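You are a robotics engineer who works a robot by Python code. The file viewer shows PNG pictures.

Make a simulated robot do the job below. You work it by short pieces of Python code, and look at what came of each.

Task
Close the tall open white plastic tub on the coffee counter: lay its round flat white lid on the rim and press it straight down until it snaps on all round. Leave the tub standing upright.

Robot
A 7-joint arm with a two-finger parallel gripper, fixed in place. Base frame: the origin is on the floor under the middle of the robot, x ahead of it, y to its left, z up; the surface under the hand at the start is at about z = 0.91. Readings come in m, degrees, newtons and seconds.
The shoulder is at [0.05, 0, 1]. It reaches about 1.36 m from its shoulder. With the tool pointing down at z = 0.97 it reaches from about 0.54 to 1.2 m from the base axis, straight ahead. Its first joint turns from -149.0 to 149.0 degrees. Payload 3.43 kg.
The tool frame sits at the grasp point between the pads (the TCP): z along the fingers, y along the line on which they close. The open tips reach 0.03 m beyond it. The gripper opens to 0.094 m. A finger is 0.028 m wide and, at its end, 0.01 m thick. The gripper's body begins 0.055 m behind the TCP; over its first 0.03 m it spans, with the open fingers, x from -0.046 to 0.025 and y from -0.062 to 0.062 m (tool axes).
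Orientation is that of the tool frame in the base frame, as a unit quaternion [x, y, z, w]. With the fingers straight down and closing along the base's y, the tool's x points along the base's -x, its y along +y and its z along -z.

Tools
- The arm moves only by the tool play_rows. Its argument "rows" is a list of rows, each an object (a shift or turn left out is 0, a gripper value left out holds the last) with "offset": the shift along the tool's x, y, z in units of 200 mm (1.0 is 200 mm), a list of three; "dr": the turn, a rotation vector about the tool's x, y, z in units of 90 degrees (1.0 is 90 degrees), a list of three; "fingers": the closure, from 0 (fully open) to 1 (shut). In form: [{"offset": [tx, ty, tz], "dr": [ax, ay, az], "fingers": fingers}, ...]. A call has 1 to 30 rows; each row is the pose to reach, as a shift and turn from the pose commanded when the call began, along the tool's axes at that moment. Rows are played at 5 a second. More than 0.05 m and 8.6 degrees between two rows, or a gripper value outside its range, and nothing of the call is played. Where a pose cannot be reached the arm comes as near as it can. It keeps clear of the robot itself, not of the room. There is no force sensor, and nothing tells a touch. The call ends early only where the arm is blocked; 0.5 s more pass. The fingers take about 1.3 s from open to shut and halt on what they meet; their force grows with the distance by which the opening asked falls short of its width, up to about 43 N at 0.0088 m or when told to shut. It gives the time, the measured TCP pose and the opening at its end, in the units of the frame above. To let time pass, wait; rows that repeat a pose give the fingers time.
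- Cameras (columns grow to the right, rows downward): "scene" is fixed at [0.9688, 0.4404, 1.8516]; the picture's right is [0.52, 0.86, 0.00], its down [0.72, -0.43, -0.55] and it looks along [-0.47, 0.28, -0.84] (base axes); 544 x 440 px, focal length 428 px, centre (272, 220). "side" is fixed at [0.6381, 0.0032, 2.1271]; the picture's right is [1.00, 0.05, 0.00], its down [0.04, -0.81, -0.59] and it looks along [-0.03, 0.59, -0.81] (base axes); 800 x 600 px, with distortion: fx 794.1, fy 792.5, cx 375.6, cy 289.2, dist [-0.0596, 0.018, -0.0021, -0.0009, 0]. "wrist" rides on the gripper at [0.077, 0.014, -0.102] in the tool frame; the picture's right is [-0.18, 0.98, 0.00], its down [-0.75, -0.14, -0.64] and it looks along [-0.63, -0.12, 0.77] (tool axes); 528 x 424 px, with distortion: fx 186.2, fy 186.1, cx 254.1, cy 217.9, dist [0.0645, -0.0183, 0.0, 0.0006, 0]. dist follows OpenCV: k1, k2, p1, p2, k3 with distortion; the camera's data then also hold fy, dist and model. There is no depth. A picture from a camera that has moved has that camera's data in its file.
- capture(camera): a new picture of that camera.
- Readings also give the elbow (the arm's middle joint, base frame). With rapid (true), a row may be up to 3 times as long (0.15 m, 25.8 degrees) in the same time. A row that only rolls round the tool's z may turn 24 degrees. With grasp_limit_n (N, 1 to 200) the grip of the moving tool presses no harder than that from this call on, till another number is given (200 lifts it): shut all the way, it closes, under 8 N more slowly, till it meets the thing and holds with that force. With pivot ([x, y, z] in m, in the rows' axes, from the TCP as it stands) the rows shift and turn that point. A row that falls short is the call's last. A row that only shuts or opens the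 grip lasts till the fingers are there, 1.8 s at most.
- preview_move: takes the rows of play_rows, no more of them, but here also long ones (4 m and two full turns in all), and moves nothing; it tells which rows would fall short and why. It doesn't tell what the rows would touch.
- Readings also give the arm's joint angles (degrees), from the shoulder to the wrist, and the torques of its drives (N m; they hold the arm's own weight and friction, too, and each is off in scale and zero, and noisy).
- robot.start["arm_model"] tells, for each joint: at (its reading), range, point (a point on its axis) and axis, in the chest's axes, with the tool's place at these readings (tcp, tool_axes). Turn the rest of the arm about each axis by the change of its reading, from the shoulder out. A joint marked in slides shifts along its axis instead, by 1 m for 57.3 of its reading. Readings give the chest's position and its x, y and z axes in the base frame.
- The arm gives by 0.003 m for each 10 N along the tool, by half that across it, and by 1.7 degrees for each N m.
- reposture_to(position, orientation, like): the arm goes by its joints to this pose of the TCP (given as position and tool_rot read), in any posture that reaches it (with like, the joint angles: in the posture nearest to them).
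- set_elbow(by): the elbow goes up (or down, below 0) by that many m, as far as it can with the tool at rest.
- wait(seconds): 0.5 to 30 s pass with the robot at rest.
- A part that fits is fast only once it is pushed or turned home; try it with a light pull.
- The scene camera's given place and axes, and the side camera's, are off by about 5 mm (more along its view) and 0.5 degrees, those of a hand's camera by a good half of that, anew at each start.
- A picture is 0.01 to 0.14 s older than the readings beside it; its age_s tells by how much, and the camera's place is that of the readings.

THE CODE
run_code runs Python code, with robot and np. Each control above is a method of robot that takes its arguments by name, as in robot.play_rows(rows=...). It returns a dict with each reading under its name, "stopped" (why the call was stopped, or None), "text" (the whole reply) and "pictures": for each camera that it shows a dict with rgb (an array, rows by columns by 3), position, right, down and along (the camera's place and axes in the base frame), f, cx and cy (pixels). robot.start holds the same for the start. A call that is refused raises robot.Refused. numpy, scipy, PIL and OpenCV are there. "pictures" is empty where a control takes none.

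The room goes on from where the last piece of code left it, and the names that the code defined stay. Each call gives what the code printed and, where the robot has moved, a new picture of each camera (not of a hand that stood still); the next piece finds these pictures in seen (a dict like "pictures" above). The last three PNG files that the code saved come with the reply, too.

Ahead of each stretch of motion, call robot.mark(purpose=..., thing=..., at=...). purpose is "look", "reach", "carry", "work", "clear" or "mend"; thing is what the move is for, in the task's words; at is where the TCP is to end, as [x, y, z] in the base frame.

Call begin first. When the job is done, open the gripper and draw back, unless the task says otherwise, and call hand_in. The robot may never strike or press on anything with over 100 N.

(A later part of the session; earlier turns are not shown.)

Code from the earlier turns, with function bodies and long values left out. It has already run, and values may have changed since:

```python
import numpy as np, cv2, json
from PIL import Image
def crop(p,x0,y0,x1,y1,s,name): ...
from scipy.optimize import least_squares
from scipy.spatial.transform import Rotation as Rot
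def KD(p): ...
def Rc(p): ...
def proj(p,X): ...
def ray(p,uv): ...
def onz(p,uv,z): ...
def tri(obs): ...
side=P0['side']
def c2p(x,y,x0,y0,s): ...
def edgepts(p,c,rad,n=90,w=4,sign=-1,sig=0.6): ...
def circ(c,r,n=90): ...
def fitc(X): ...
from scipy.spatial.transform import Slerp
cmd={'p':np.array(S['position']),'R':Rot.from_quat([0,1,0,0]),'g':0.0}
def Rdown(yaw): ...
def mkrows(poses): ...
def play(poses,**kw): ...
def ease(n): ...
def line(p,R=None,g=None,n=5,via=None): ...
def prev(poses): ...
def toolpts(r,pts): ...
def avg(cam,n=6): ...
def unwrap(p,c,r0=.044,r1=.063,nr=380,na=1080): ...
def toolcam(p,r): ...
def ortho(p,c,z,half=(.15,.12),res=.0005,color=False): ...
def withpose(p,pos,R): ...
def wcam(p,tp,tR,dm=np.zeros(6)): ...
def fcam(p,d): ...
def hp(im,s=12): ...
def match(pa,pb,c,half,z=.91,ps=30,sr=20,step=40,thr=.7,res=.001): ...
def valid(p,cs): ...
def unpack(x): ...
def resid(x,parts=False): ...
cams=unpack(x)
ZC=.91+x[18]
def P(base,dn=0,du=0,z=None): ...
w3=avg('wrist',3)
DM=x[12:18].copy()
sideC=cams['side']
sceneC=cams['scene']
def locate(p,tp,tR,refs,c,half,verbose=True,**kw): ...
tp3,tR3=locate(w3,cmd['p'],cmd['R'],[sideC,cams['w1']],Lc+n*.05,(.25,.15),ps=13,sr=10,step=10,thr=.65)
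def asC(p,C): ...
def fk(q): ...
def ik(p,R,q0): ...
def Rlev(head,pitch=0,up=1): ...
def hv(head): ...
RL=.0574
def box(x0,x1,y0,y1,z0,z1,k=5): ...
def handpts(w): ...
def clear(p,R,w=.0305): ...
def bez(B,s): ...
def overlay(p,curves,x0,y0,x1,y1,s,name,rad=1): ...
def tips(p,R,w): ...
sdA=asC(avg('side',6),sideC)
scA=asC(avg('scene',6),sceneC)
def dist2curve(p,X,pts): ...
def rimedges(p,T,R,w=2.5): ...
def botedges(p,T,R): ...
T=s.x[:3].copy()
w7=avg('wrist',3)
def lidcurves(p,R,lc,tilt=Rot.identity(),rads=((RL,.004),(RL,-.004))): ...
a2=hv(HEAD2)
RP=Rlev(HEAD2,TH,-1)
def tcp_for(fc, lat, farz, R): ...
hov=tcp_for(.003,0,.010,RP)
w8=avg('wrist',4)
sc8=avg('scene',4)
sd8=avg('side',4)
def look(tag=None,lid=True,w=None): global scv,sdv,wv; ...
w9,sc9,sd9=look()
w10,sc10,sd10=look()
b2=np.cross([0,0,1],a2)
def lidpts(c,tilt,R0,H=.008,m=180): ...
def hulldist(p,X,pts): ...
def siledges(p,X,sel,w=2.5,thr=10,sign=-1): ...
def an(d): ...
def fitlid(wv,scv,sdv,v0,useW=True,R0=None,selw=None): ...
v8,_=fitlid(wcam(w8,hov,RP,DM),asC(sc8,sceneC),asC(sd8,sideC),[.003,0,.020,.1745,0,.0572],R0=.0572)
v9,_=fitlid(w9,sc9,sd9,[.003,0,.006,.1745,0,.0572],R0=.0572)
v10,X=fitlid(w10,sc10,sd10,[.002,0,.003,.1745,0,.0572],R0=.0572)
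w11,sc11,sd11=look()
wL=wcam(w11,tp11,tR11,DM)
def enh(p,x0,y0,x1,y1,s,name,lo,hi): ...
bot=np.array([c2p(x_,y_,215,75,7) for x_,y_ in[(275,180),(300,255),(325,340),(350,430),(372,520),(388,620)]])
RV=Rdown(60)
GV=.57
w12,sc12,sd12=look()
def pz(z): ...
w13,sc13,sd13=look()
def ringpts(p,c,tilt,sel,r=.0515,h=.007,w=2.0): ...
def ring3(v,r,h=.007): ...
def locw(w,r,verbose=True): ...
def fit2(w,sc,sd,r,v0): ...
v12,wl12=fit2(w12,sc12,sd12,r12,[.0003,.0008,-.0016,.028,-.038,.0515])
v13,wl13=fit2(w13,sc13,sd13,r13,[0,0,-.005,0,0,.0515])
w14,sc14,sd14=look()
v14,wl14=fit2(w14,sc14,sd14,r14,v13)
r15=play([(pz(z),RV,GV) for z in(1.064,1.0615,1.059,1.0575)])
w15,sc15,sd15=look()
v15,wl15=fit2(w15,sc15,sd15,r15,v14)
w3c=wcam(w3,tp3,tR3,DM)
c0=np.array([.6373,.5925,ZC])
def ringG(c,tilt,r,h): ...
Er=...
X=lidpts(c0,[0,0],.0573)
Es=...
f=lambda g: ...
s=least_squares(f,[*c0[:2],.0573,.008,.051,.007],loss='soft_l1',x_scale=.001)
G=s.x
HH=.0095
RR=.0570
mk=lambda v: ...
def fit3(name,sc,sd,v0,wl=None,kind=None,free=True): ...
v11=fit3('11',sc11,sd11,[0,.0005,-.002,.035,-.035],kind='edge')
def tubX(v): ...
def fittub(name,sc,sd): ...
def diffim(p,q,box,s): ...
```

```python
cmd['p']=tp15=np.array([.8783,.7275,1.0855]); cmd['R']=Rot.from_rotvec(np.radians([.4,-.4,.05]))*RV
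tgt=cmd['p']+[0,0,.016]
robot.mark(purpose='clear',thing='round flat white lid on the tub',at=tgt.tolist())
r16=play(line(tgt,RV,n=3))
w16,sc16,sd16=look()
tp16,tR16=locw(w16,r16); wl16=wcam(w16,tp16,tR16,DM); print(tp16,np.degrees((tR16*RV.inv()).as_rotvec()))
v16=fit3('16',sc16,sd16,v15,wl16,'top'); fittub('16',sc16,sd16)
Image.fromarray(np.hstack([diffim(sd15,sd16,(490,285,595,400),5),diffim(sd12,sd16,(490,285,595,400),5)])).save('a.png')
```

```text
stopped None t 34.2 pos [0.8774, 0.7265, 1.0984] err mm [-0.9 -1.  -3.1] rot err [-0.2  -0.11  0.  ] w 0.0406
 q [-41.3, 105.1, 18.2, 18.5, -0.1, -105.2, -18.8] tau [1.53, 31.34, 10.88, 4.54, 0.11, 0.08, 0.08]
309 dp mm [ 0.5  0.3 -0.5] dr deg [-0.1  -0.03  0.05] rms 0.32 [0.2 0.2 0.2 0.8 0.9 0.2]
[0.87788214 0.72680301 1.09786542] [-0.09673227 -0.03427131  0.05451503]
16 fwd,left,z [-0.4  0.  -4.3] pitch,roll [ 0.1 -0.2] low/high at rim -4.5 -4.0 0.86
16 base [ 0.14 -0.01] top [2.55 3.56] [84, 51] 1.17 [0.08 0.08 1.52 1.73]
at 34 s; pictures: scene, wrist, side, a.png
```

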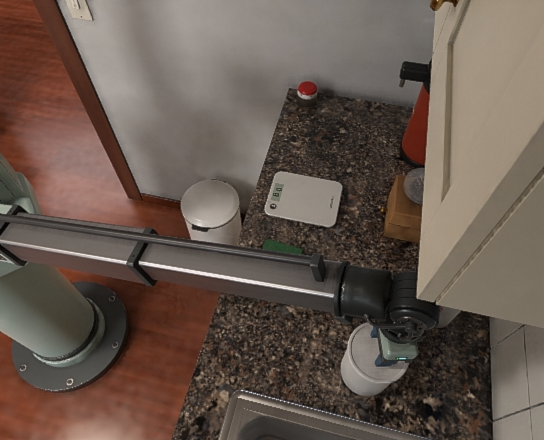

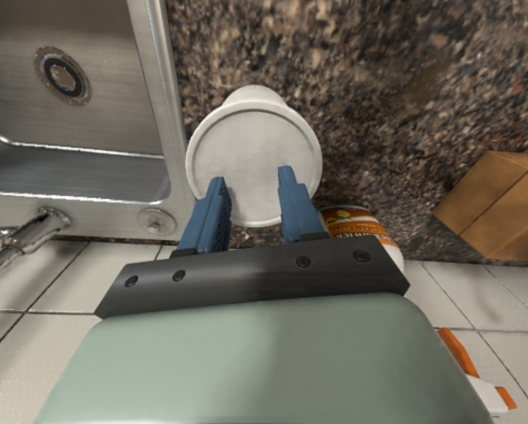

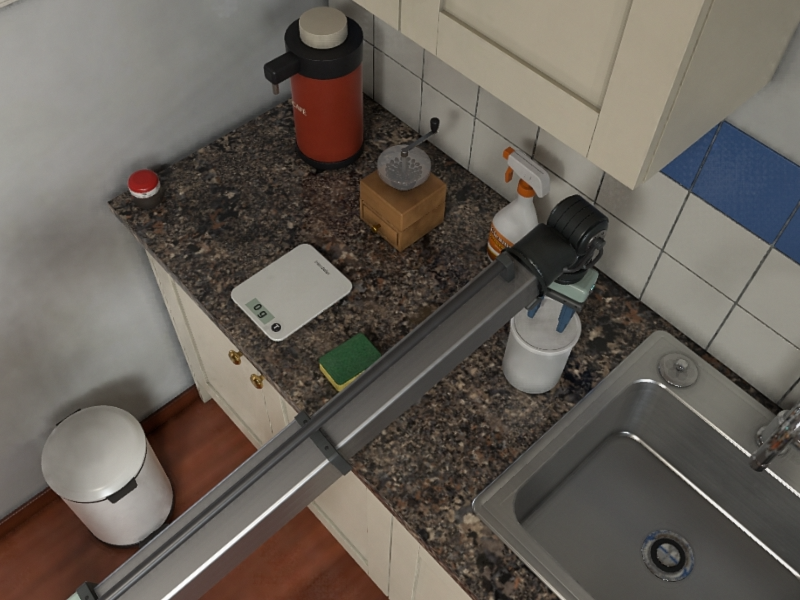

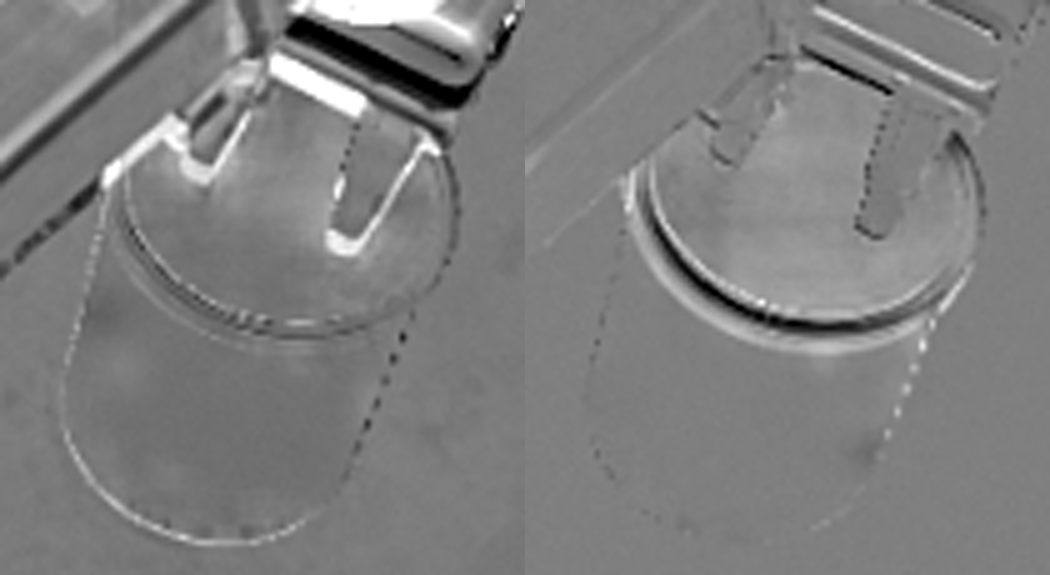

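```python
cmd['p']=np.array([.8779,.7268,1.0982]); cmd['R']=RV
HT=10; a3=hv(HT); RTst=Rlev(HT,35,-1); CN=np.array([0,.0203,.03])
def cpose(r,z): 
    c=np.r_[T[:2],z]-a3*r; return c-RTst.apply(CN)
c_0=cmd['p']+RV.apply(CN); c_1=cpose(.064,1.0425)+RTst.apply(CN)
B=[c_0,c_0-a3*.035+[0,0,.016],c_1-a3*.022+[0,0,.035],c_1]
sl=Slerp([0,1],Rot.concatenate([RV,RTst])); ps=[]; q=r16['joint angles']
FP=np.vstack([box(-.014,.014,s*.0203,s*.0303,.01,.03,8) for s in(-1,1)]+[box(-.014,.014,s*.0203,s*.038,-.05,.01,8) for s in(-1,1)])
for s in ease(12):
    s=min(s,1); R=sl(s); p=bez(B,s)-R.apply(CN); ps.append((p,R,GV)); q=ik(p,R,q)
    X=p+R.apply(np.vstack([FP,handpts(.0406)]))
    d=np.hypot(np.maximum(np.linalg.norm(X[:,:2]-T[:2],axis=1)-RL,0),np.maximum(X[:,2]-1.057,0)).min()
    print(p.round(3),q.round(1),round(d*1e3),X[:,2].max().round(3))
prev(ps);
```

```text
[0.871 0.727 1.101] [ -41.9  105.4   17.8   18.3   -2.3 -103.6  -20.6] 13 1.365
[0.863 0.726 1.105] [ -42.7  105.8   17.4   17.9   -5.3 -101.4  -23. ] 14 1.371
[0.852 0.725 1.108] [-43.7 106.1  16.9  17.4  -8.8 -98.6 -25.7] 15 1.377
[0.841 0.723 1.111] [-44.7 106.3  16.3  16.8 -12.5 -95.2 -28.6] 15 1.379
[0.83  0.721 1.111] [-45.8 106.4  15.6  16.1 -16.4 -91.2 -31.5] 16 1.377
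[0.82  0.719 1.11 ] [-46.8 106.2  14.9  15.4 -20.2 -86.7 -34.3] 17 1.37
[0.811 0.716 1.107] [-47.7 105.8  14.2  14.7 -23.8 -81.9 -36.9] 17 1.358
[0.805 0.714 1.102] [-48.3 105.2  13.5  14.  -27.2 -76.8 -39.2] 15 1.342
[0.801 0.713 1.096] [-48.8 104.4  12.9  13.4 -30.2 -71.8 -41. ] 13 1.324
[0.8   0.713 1.089] [-49.1 103.6  12.5  13.  -32.9 -67.1 -42.5] 12 1.304
[0.8   0.713 1.082] [-49.2 102.7  12.1  12.6 -35.1 -63.  -43.6] 10 1.286
[0.801 0.713 1.076] [-49.2 101.9  11.9  12.4 -36.8 -59.9 -44.3] 7 1.271
max step 0.011562494533117956 6.948310156284056
every row is in reach
at 34 s; pictures: scene, wrist, side
```

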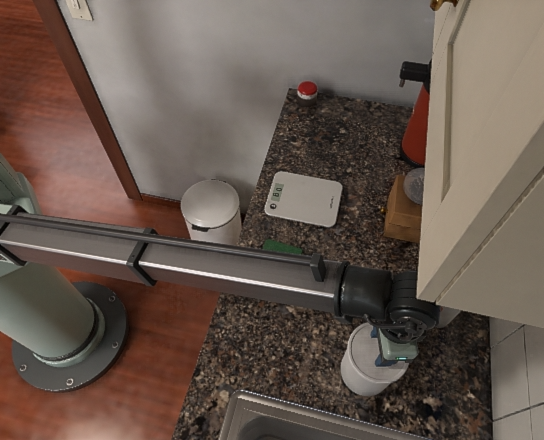

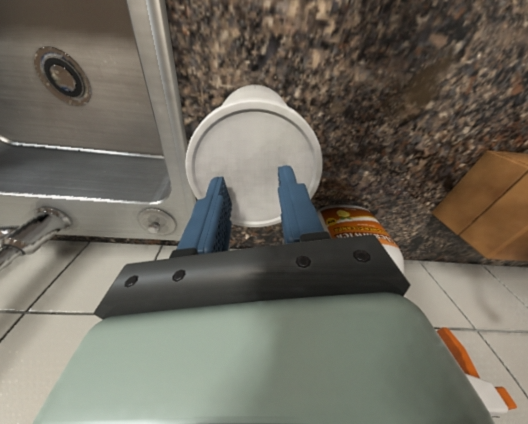

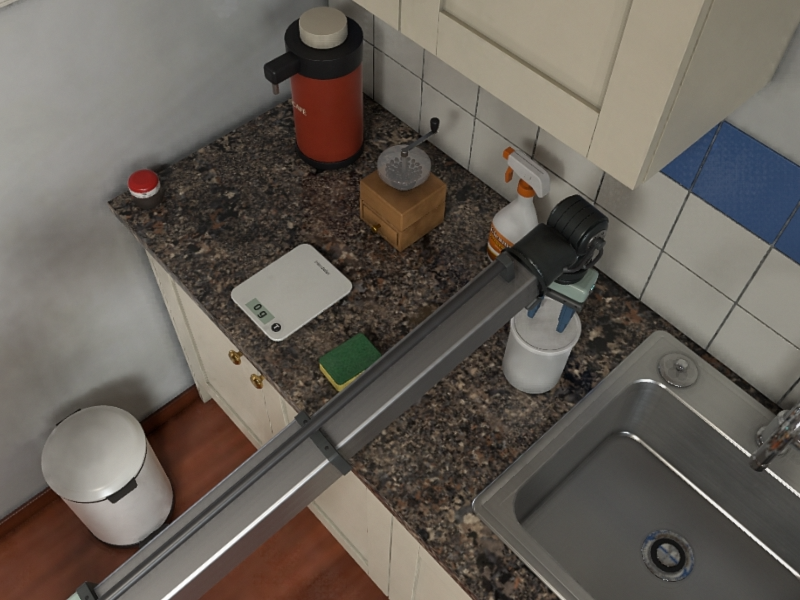

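```python
robot.mark(purpose='reach',thing="edge of the lid, to try it with a light pull",at=ps[-1][0].tolist())
r17=play(ps)
w17,sc17,sd17=look()
v17=fit3('17',sc17,sd17,v16,kind='edge'); fittub('17',sc17,sd17)
X=mk(v17); cur=[X[0][::2],X[2][::2],tips(cmd['p'],cmd['R'],.0406),circ([*T[:2],ZC],.0517)]
overlay(w17,cur,190,70,400,230,5,'a.png',1)
overlay(sd17,cur,470,270,600,400,7,'b.png',1)
try: tp17,tR17=locate(w17,cmd['p'],cmd['R'],[sideC,sceneC],np.array([.80,.72]),(.25,.25),ps=18,sr=10,step=14,thr=.6)
except Exception as e: print(e)
```

```text
stopped None t 36.9 pos [0.8022, 0.7138, 1.0782] err mm [0.9 0.9 1.9] rot err [-0.04 -0.13 -0.06] w 0.0406
 q [-49.3, 102.0, 12.0, 12.3, -36.8, -60.0, -44.4] tau [1.5, 26.6, 8.4, 3.8, -0.41, 1.01, 0.05]
17 fwd,left,z [ 0.2  0.  -4.9] pitch,roll [0.3 0.2] low/high at rim -5.3 -4.6 0.61
17 base [ 0.14 -0.01] top [2.53 3.55] [84, 51] 1.13 [0.08 0.08 1.51 1.71]
88 dp mm [0.5 1.1 2. ] dr deg [-0.26  0.08 -0.07] rms 0.39 [0.5 0.3 0.3 2.5 2.6 0.9]
at 37 s; pictures: scene, wrist, side, a.png, b.png
```

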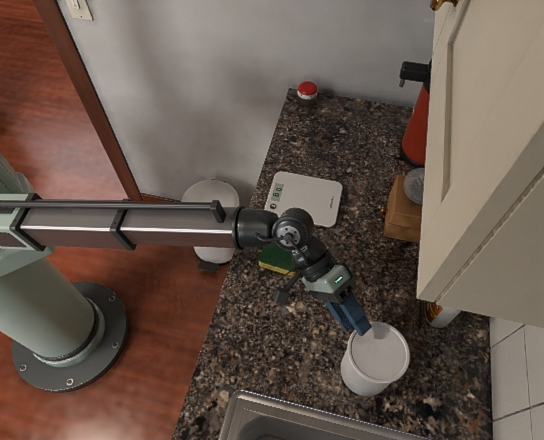

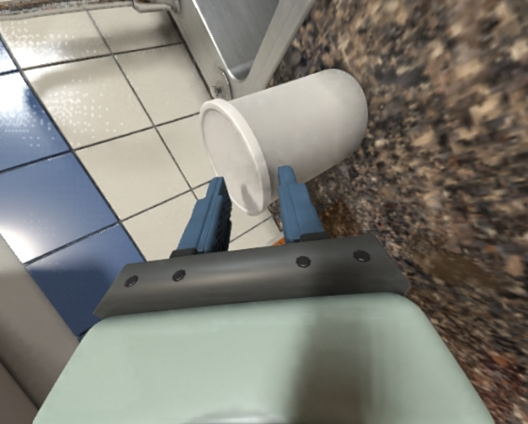

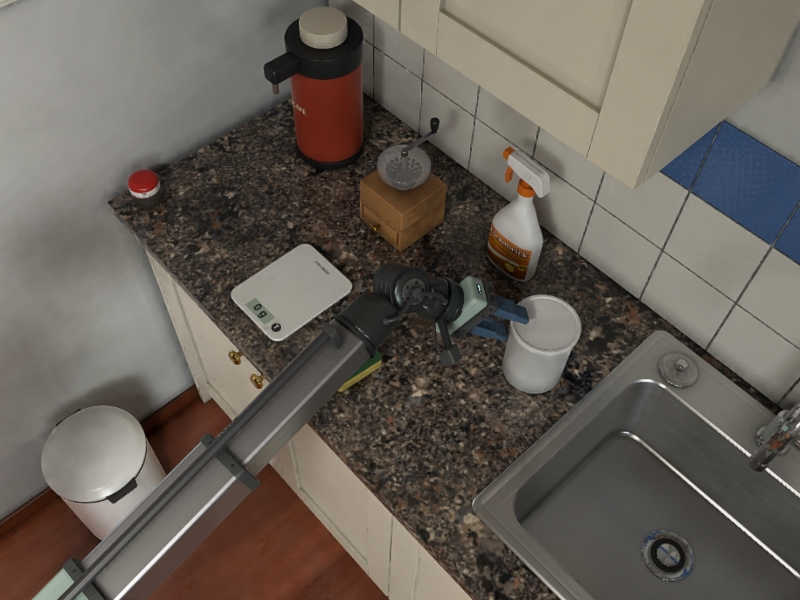

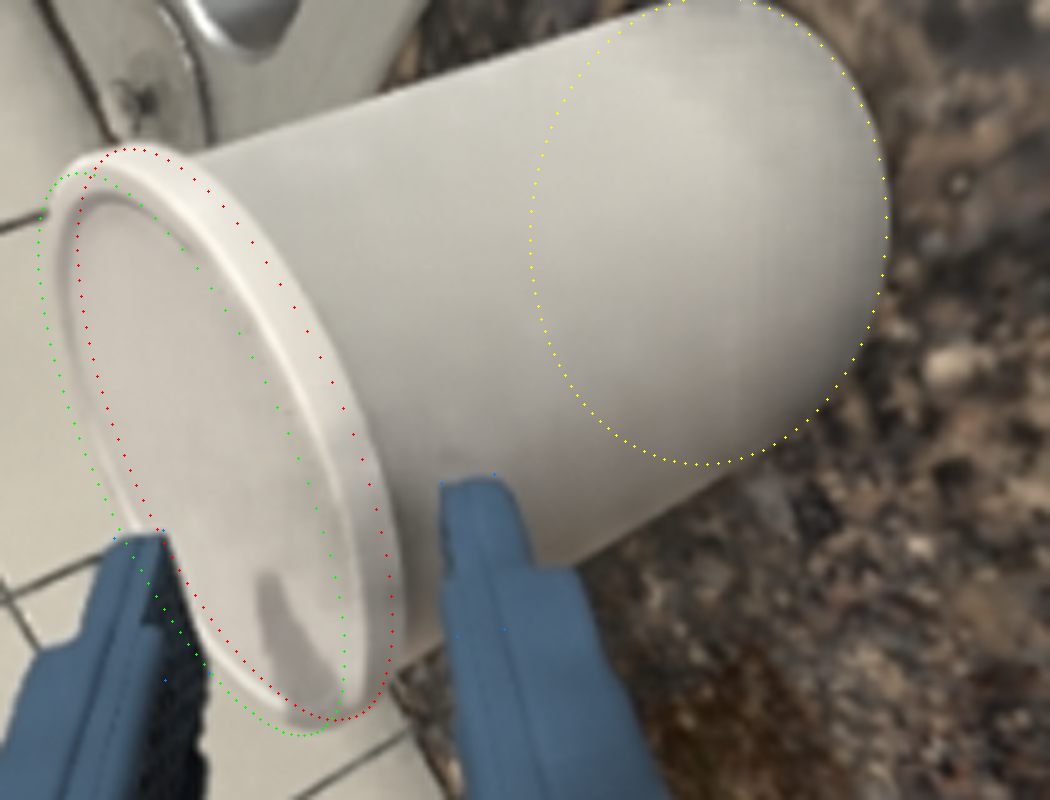

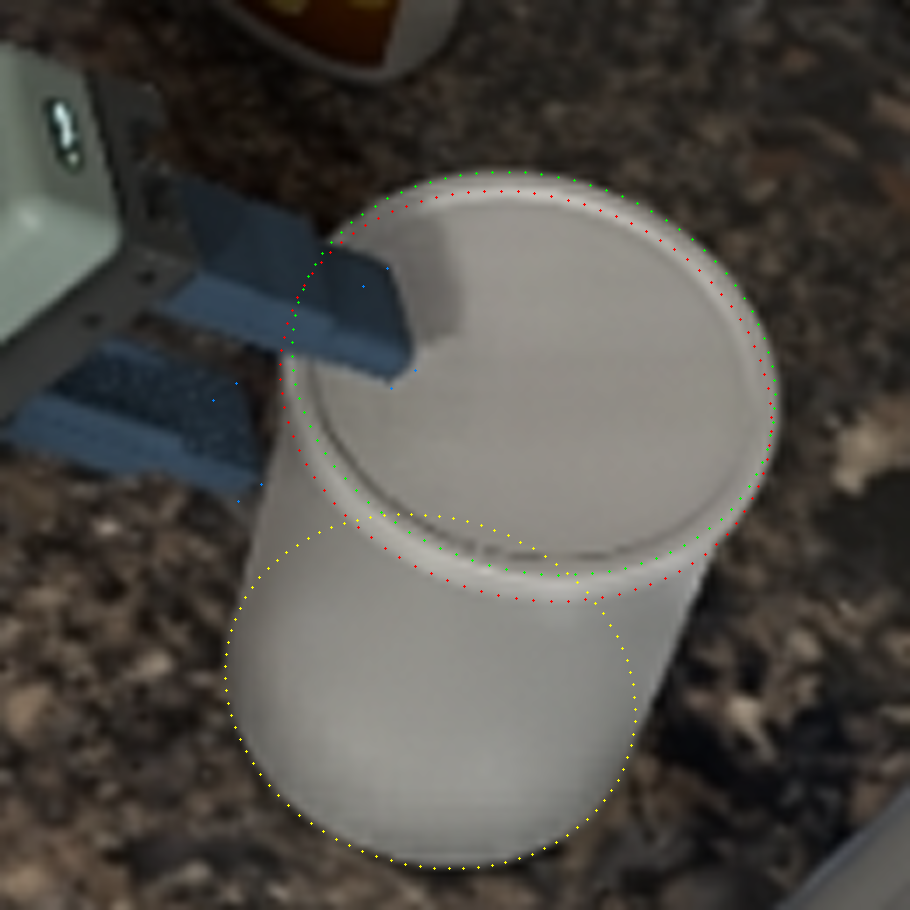

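```python
ps=[(cpose(r_,z_),RTst,GV) for r_,z_ in((.059,1.042),(.0553,1.0425),(.0543,1.045),(.0528,1.0475),(.0513,1.0495))]
robot.mark(purpose='work',thing="edge of the lid, to try it with a light pull",at=ps[-1][0].tolist())
r18=play(ps)
w18,sc18,sd18=look()
v18=fit3('18',sc18,sd18,[.004,-.001,-.003,.03,0],kind='edge'); fittub('18',sc18,sd18)
crop(w18,190,60,400,230,5,'a.png')
overlay(sd18,[cur[0],cur[1],cur[3]],470,270,600,400,7,'b.png',1)
Image.fromarray(np.hstack([diffim(sd17,sd18,(490,285,595,400),5),diffim(sc17,sc18,(325,300,430,415),5)])).save('c.png')
```

```text
stopped None t 38.2 pos [0.8132, 0.7141, 1.0849] err mm [-0.6 -1.   1.6] rot err [ 0.    0.16 -0.02] w 0.0406
 q [-48.8, 102.3, 12.3, 12.6, -36.3, -59.9, -45.1] tau [1.95, 26.72, 8.7, 3.4, -0.47, 0.87, 0.03]
18 fwd,left,z [ 6.4 -1.5 -4.6] pitch,roll [0.3 0.2] low/high at rim -5.0 -4.2 0.52
18 base [ 6.28 -1.41] top [-31.19  49.76] [39, 31] 5.15 [ 0.19  0.1   2.6  22.39]
at 38 s; pictures: scene, wrist, side, a.png, b.png, c.png
```

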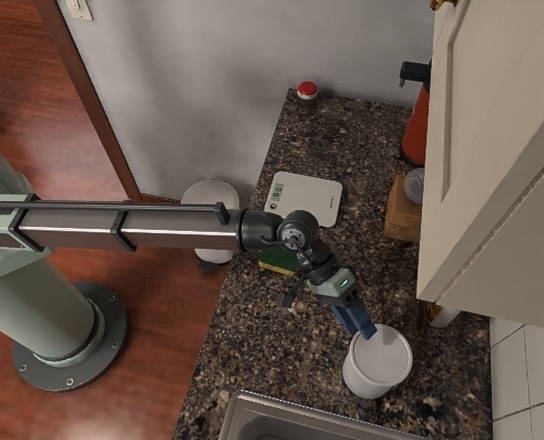

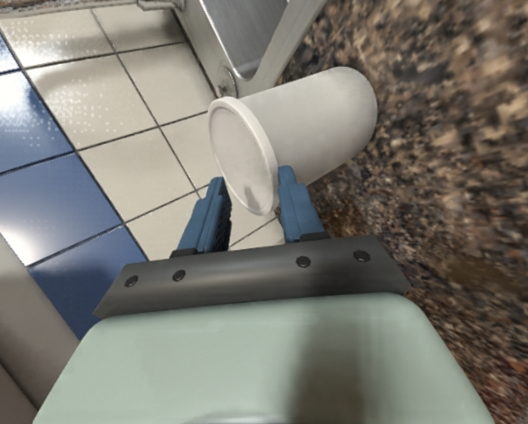

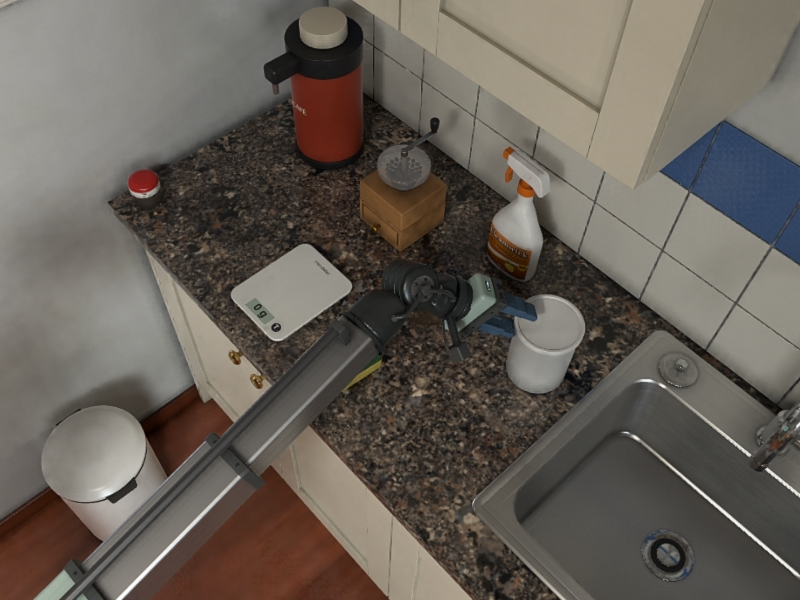

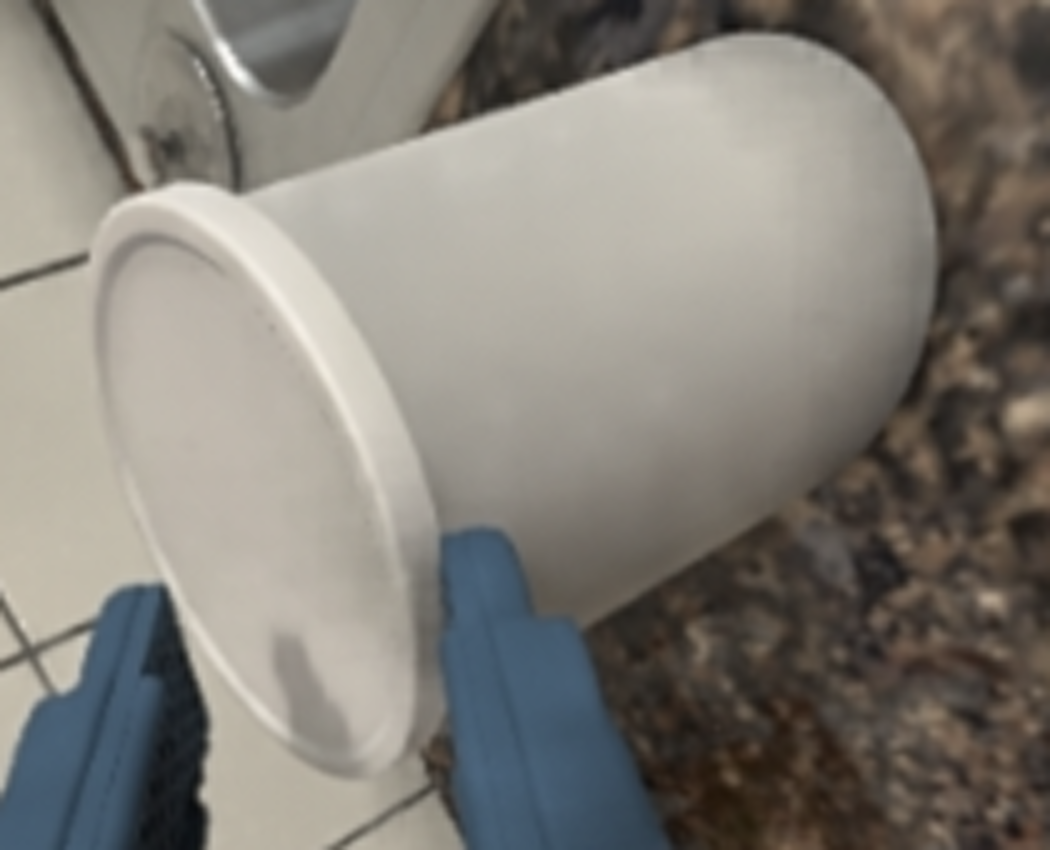

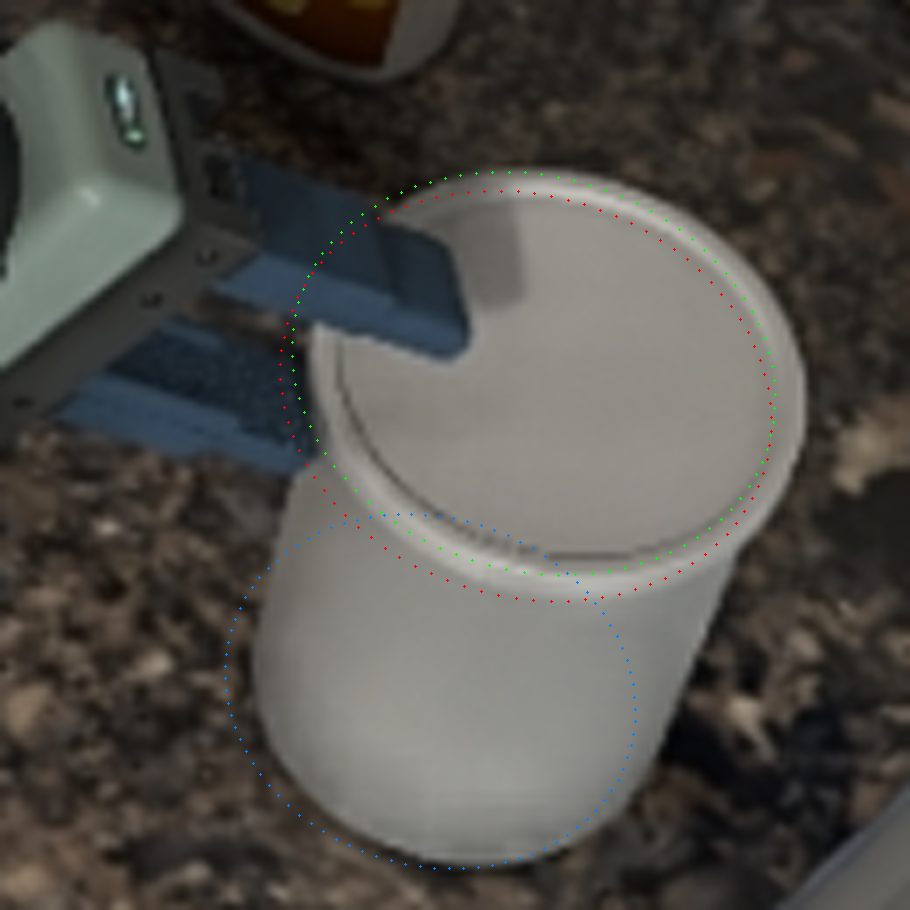

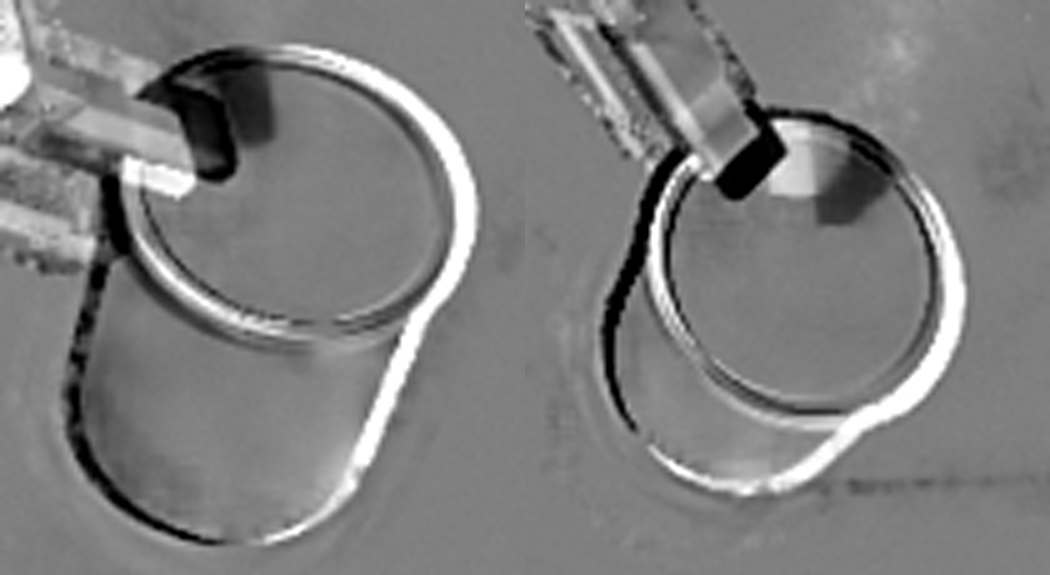

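```python
p0=cmd['p'].copy(); tgt=p0-a3*.13+[0,0,.06]
ps=line(tgt,g=0.0,n=8,via=p0-a3*.06+[0,0,.005])
robot.mark(purpose='clear',thing='closed white plastic tub',at=tgt.tolist())
r19=play(ps,grasp_limit_n=200)
w19,sc19,sd19=look()
v19=fit3('19',sc19,sd19,v18,kind='edge')
T0=T.copy(); T=T0+a2*.0063+b2*-.0014; fittub('19 (about the shifted centre)',sc19,sd19); T=T0
enh(sd19,490,280,605,405,7,'a.png',20,220)
Image.fromarray(np.clip(128+2*(sd19['flt'].mean(2)*np.median(side['rgb'])/np.median(sd19['flt'])-side['rgb'].mean(2)),0,255).astype(np.uint8)).save('b.png')
```

```text
stopped None t 40.3 pos [0.6831, 0.6924, 1.1446] err mm [-2.6 -0.1  1.3] rot err [-0.31  0.02  0.08] w 0.0937
 q [-54.6, 107.6, 10.1, 10.4, -38.4, -67.6, -43.9] tau [2.07, 23.29, 11.94, 6.42, -0.5, 0.7, 0.02]
19 fwd,left,z [ 6.3 -1.5 -4.7] pitch,roll [0.2 0.2] low/high at rim -4.9 -4.4 0.5
19 (about the shifted centre) base [ 0.4  -0.15] top [-0.65  0.66] [83, 57] 0.61 [0.08 0.08 0.86 1.07]
at 40 s; pictures: scene, wrist, side, a.png, b.png
```

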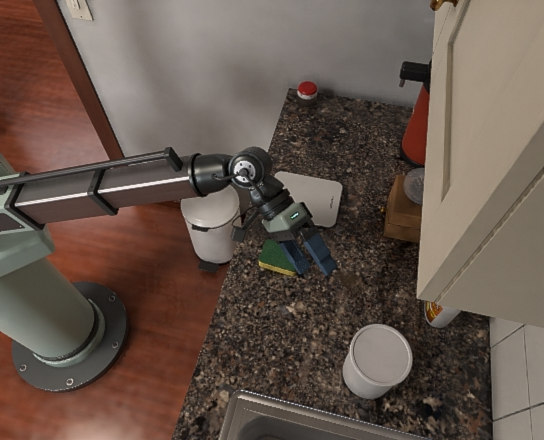

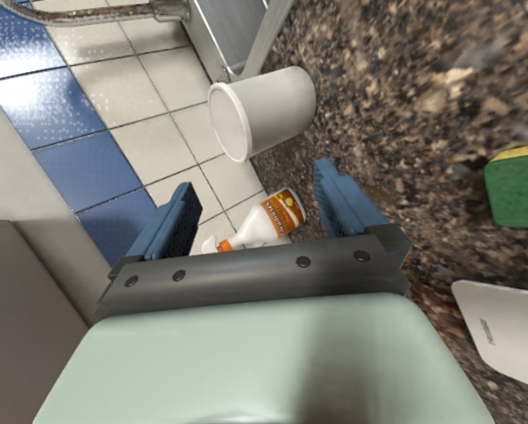

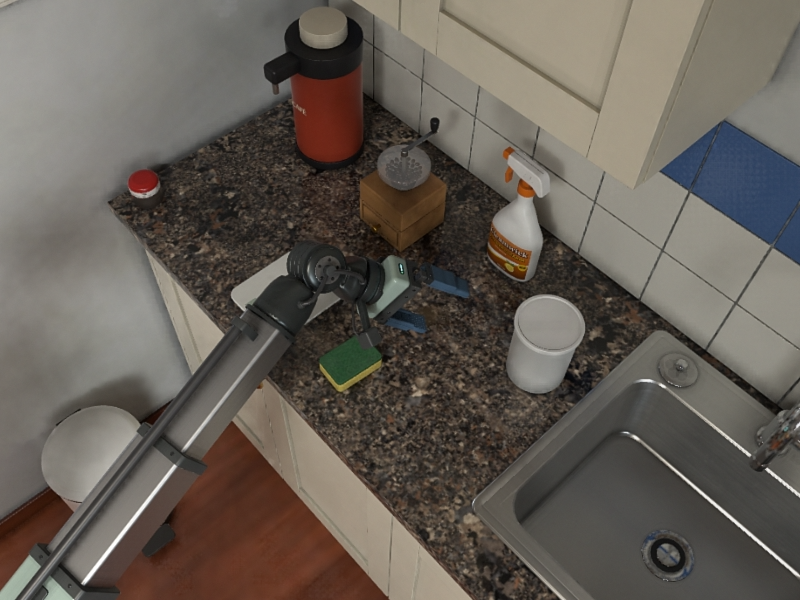

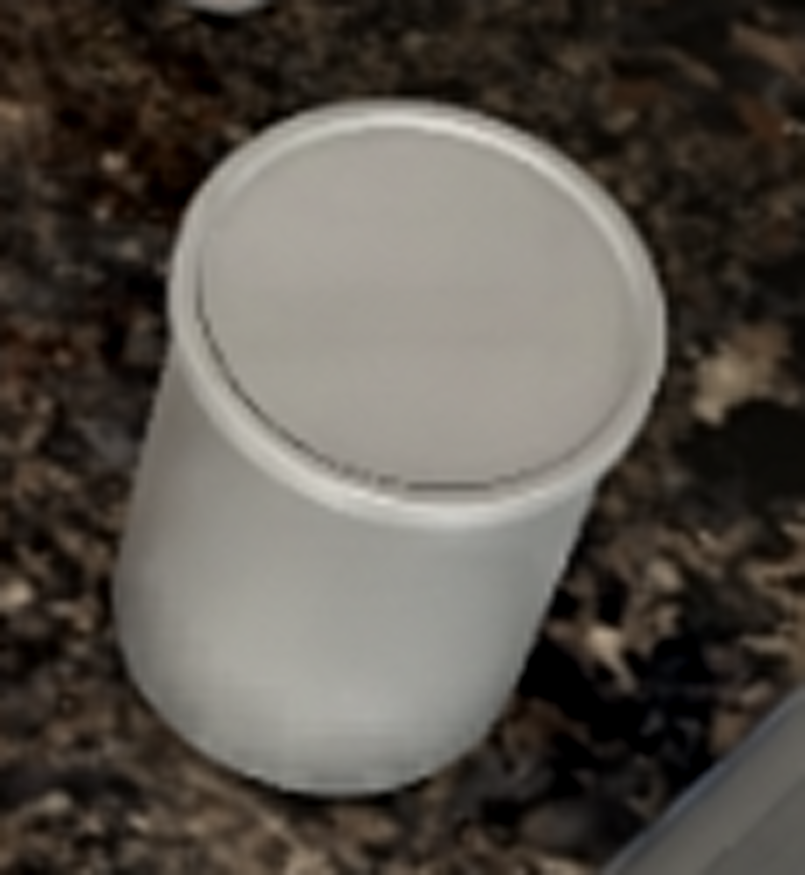

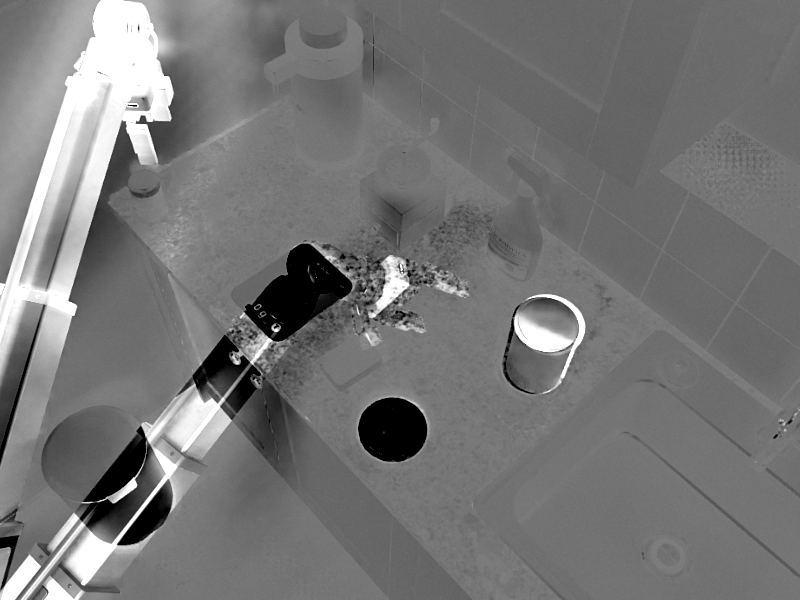

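Request:
hand_in()

```text
Handed in.
```

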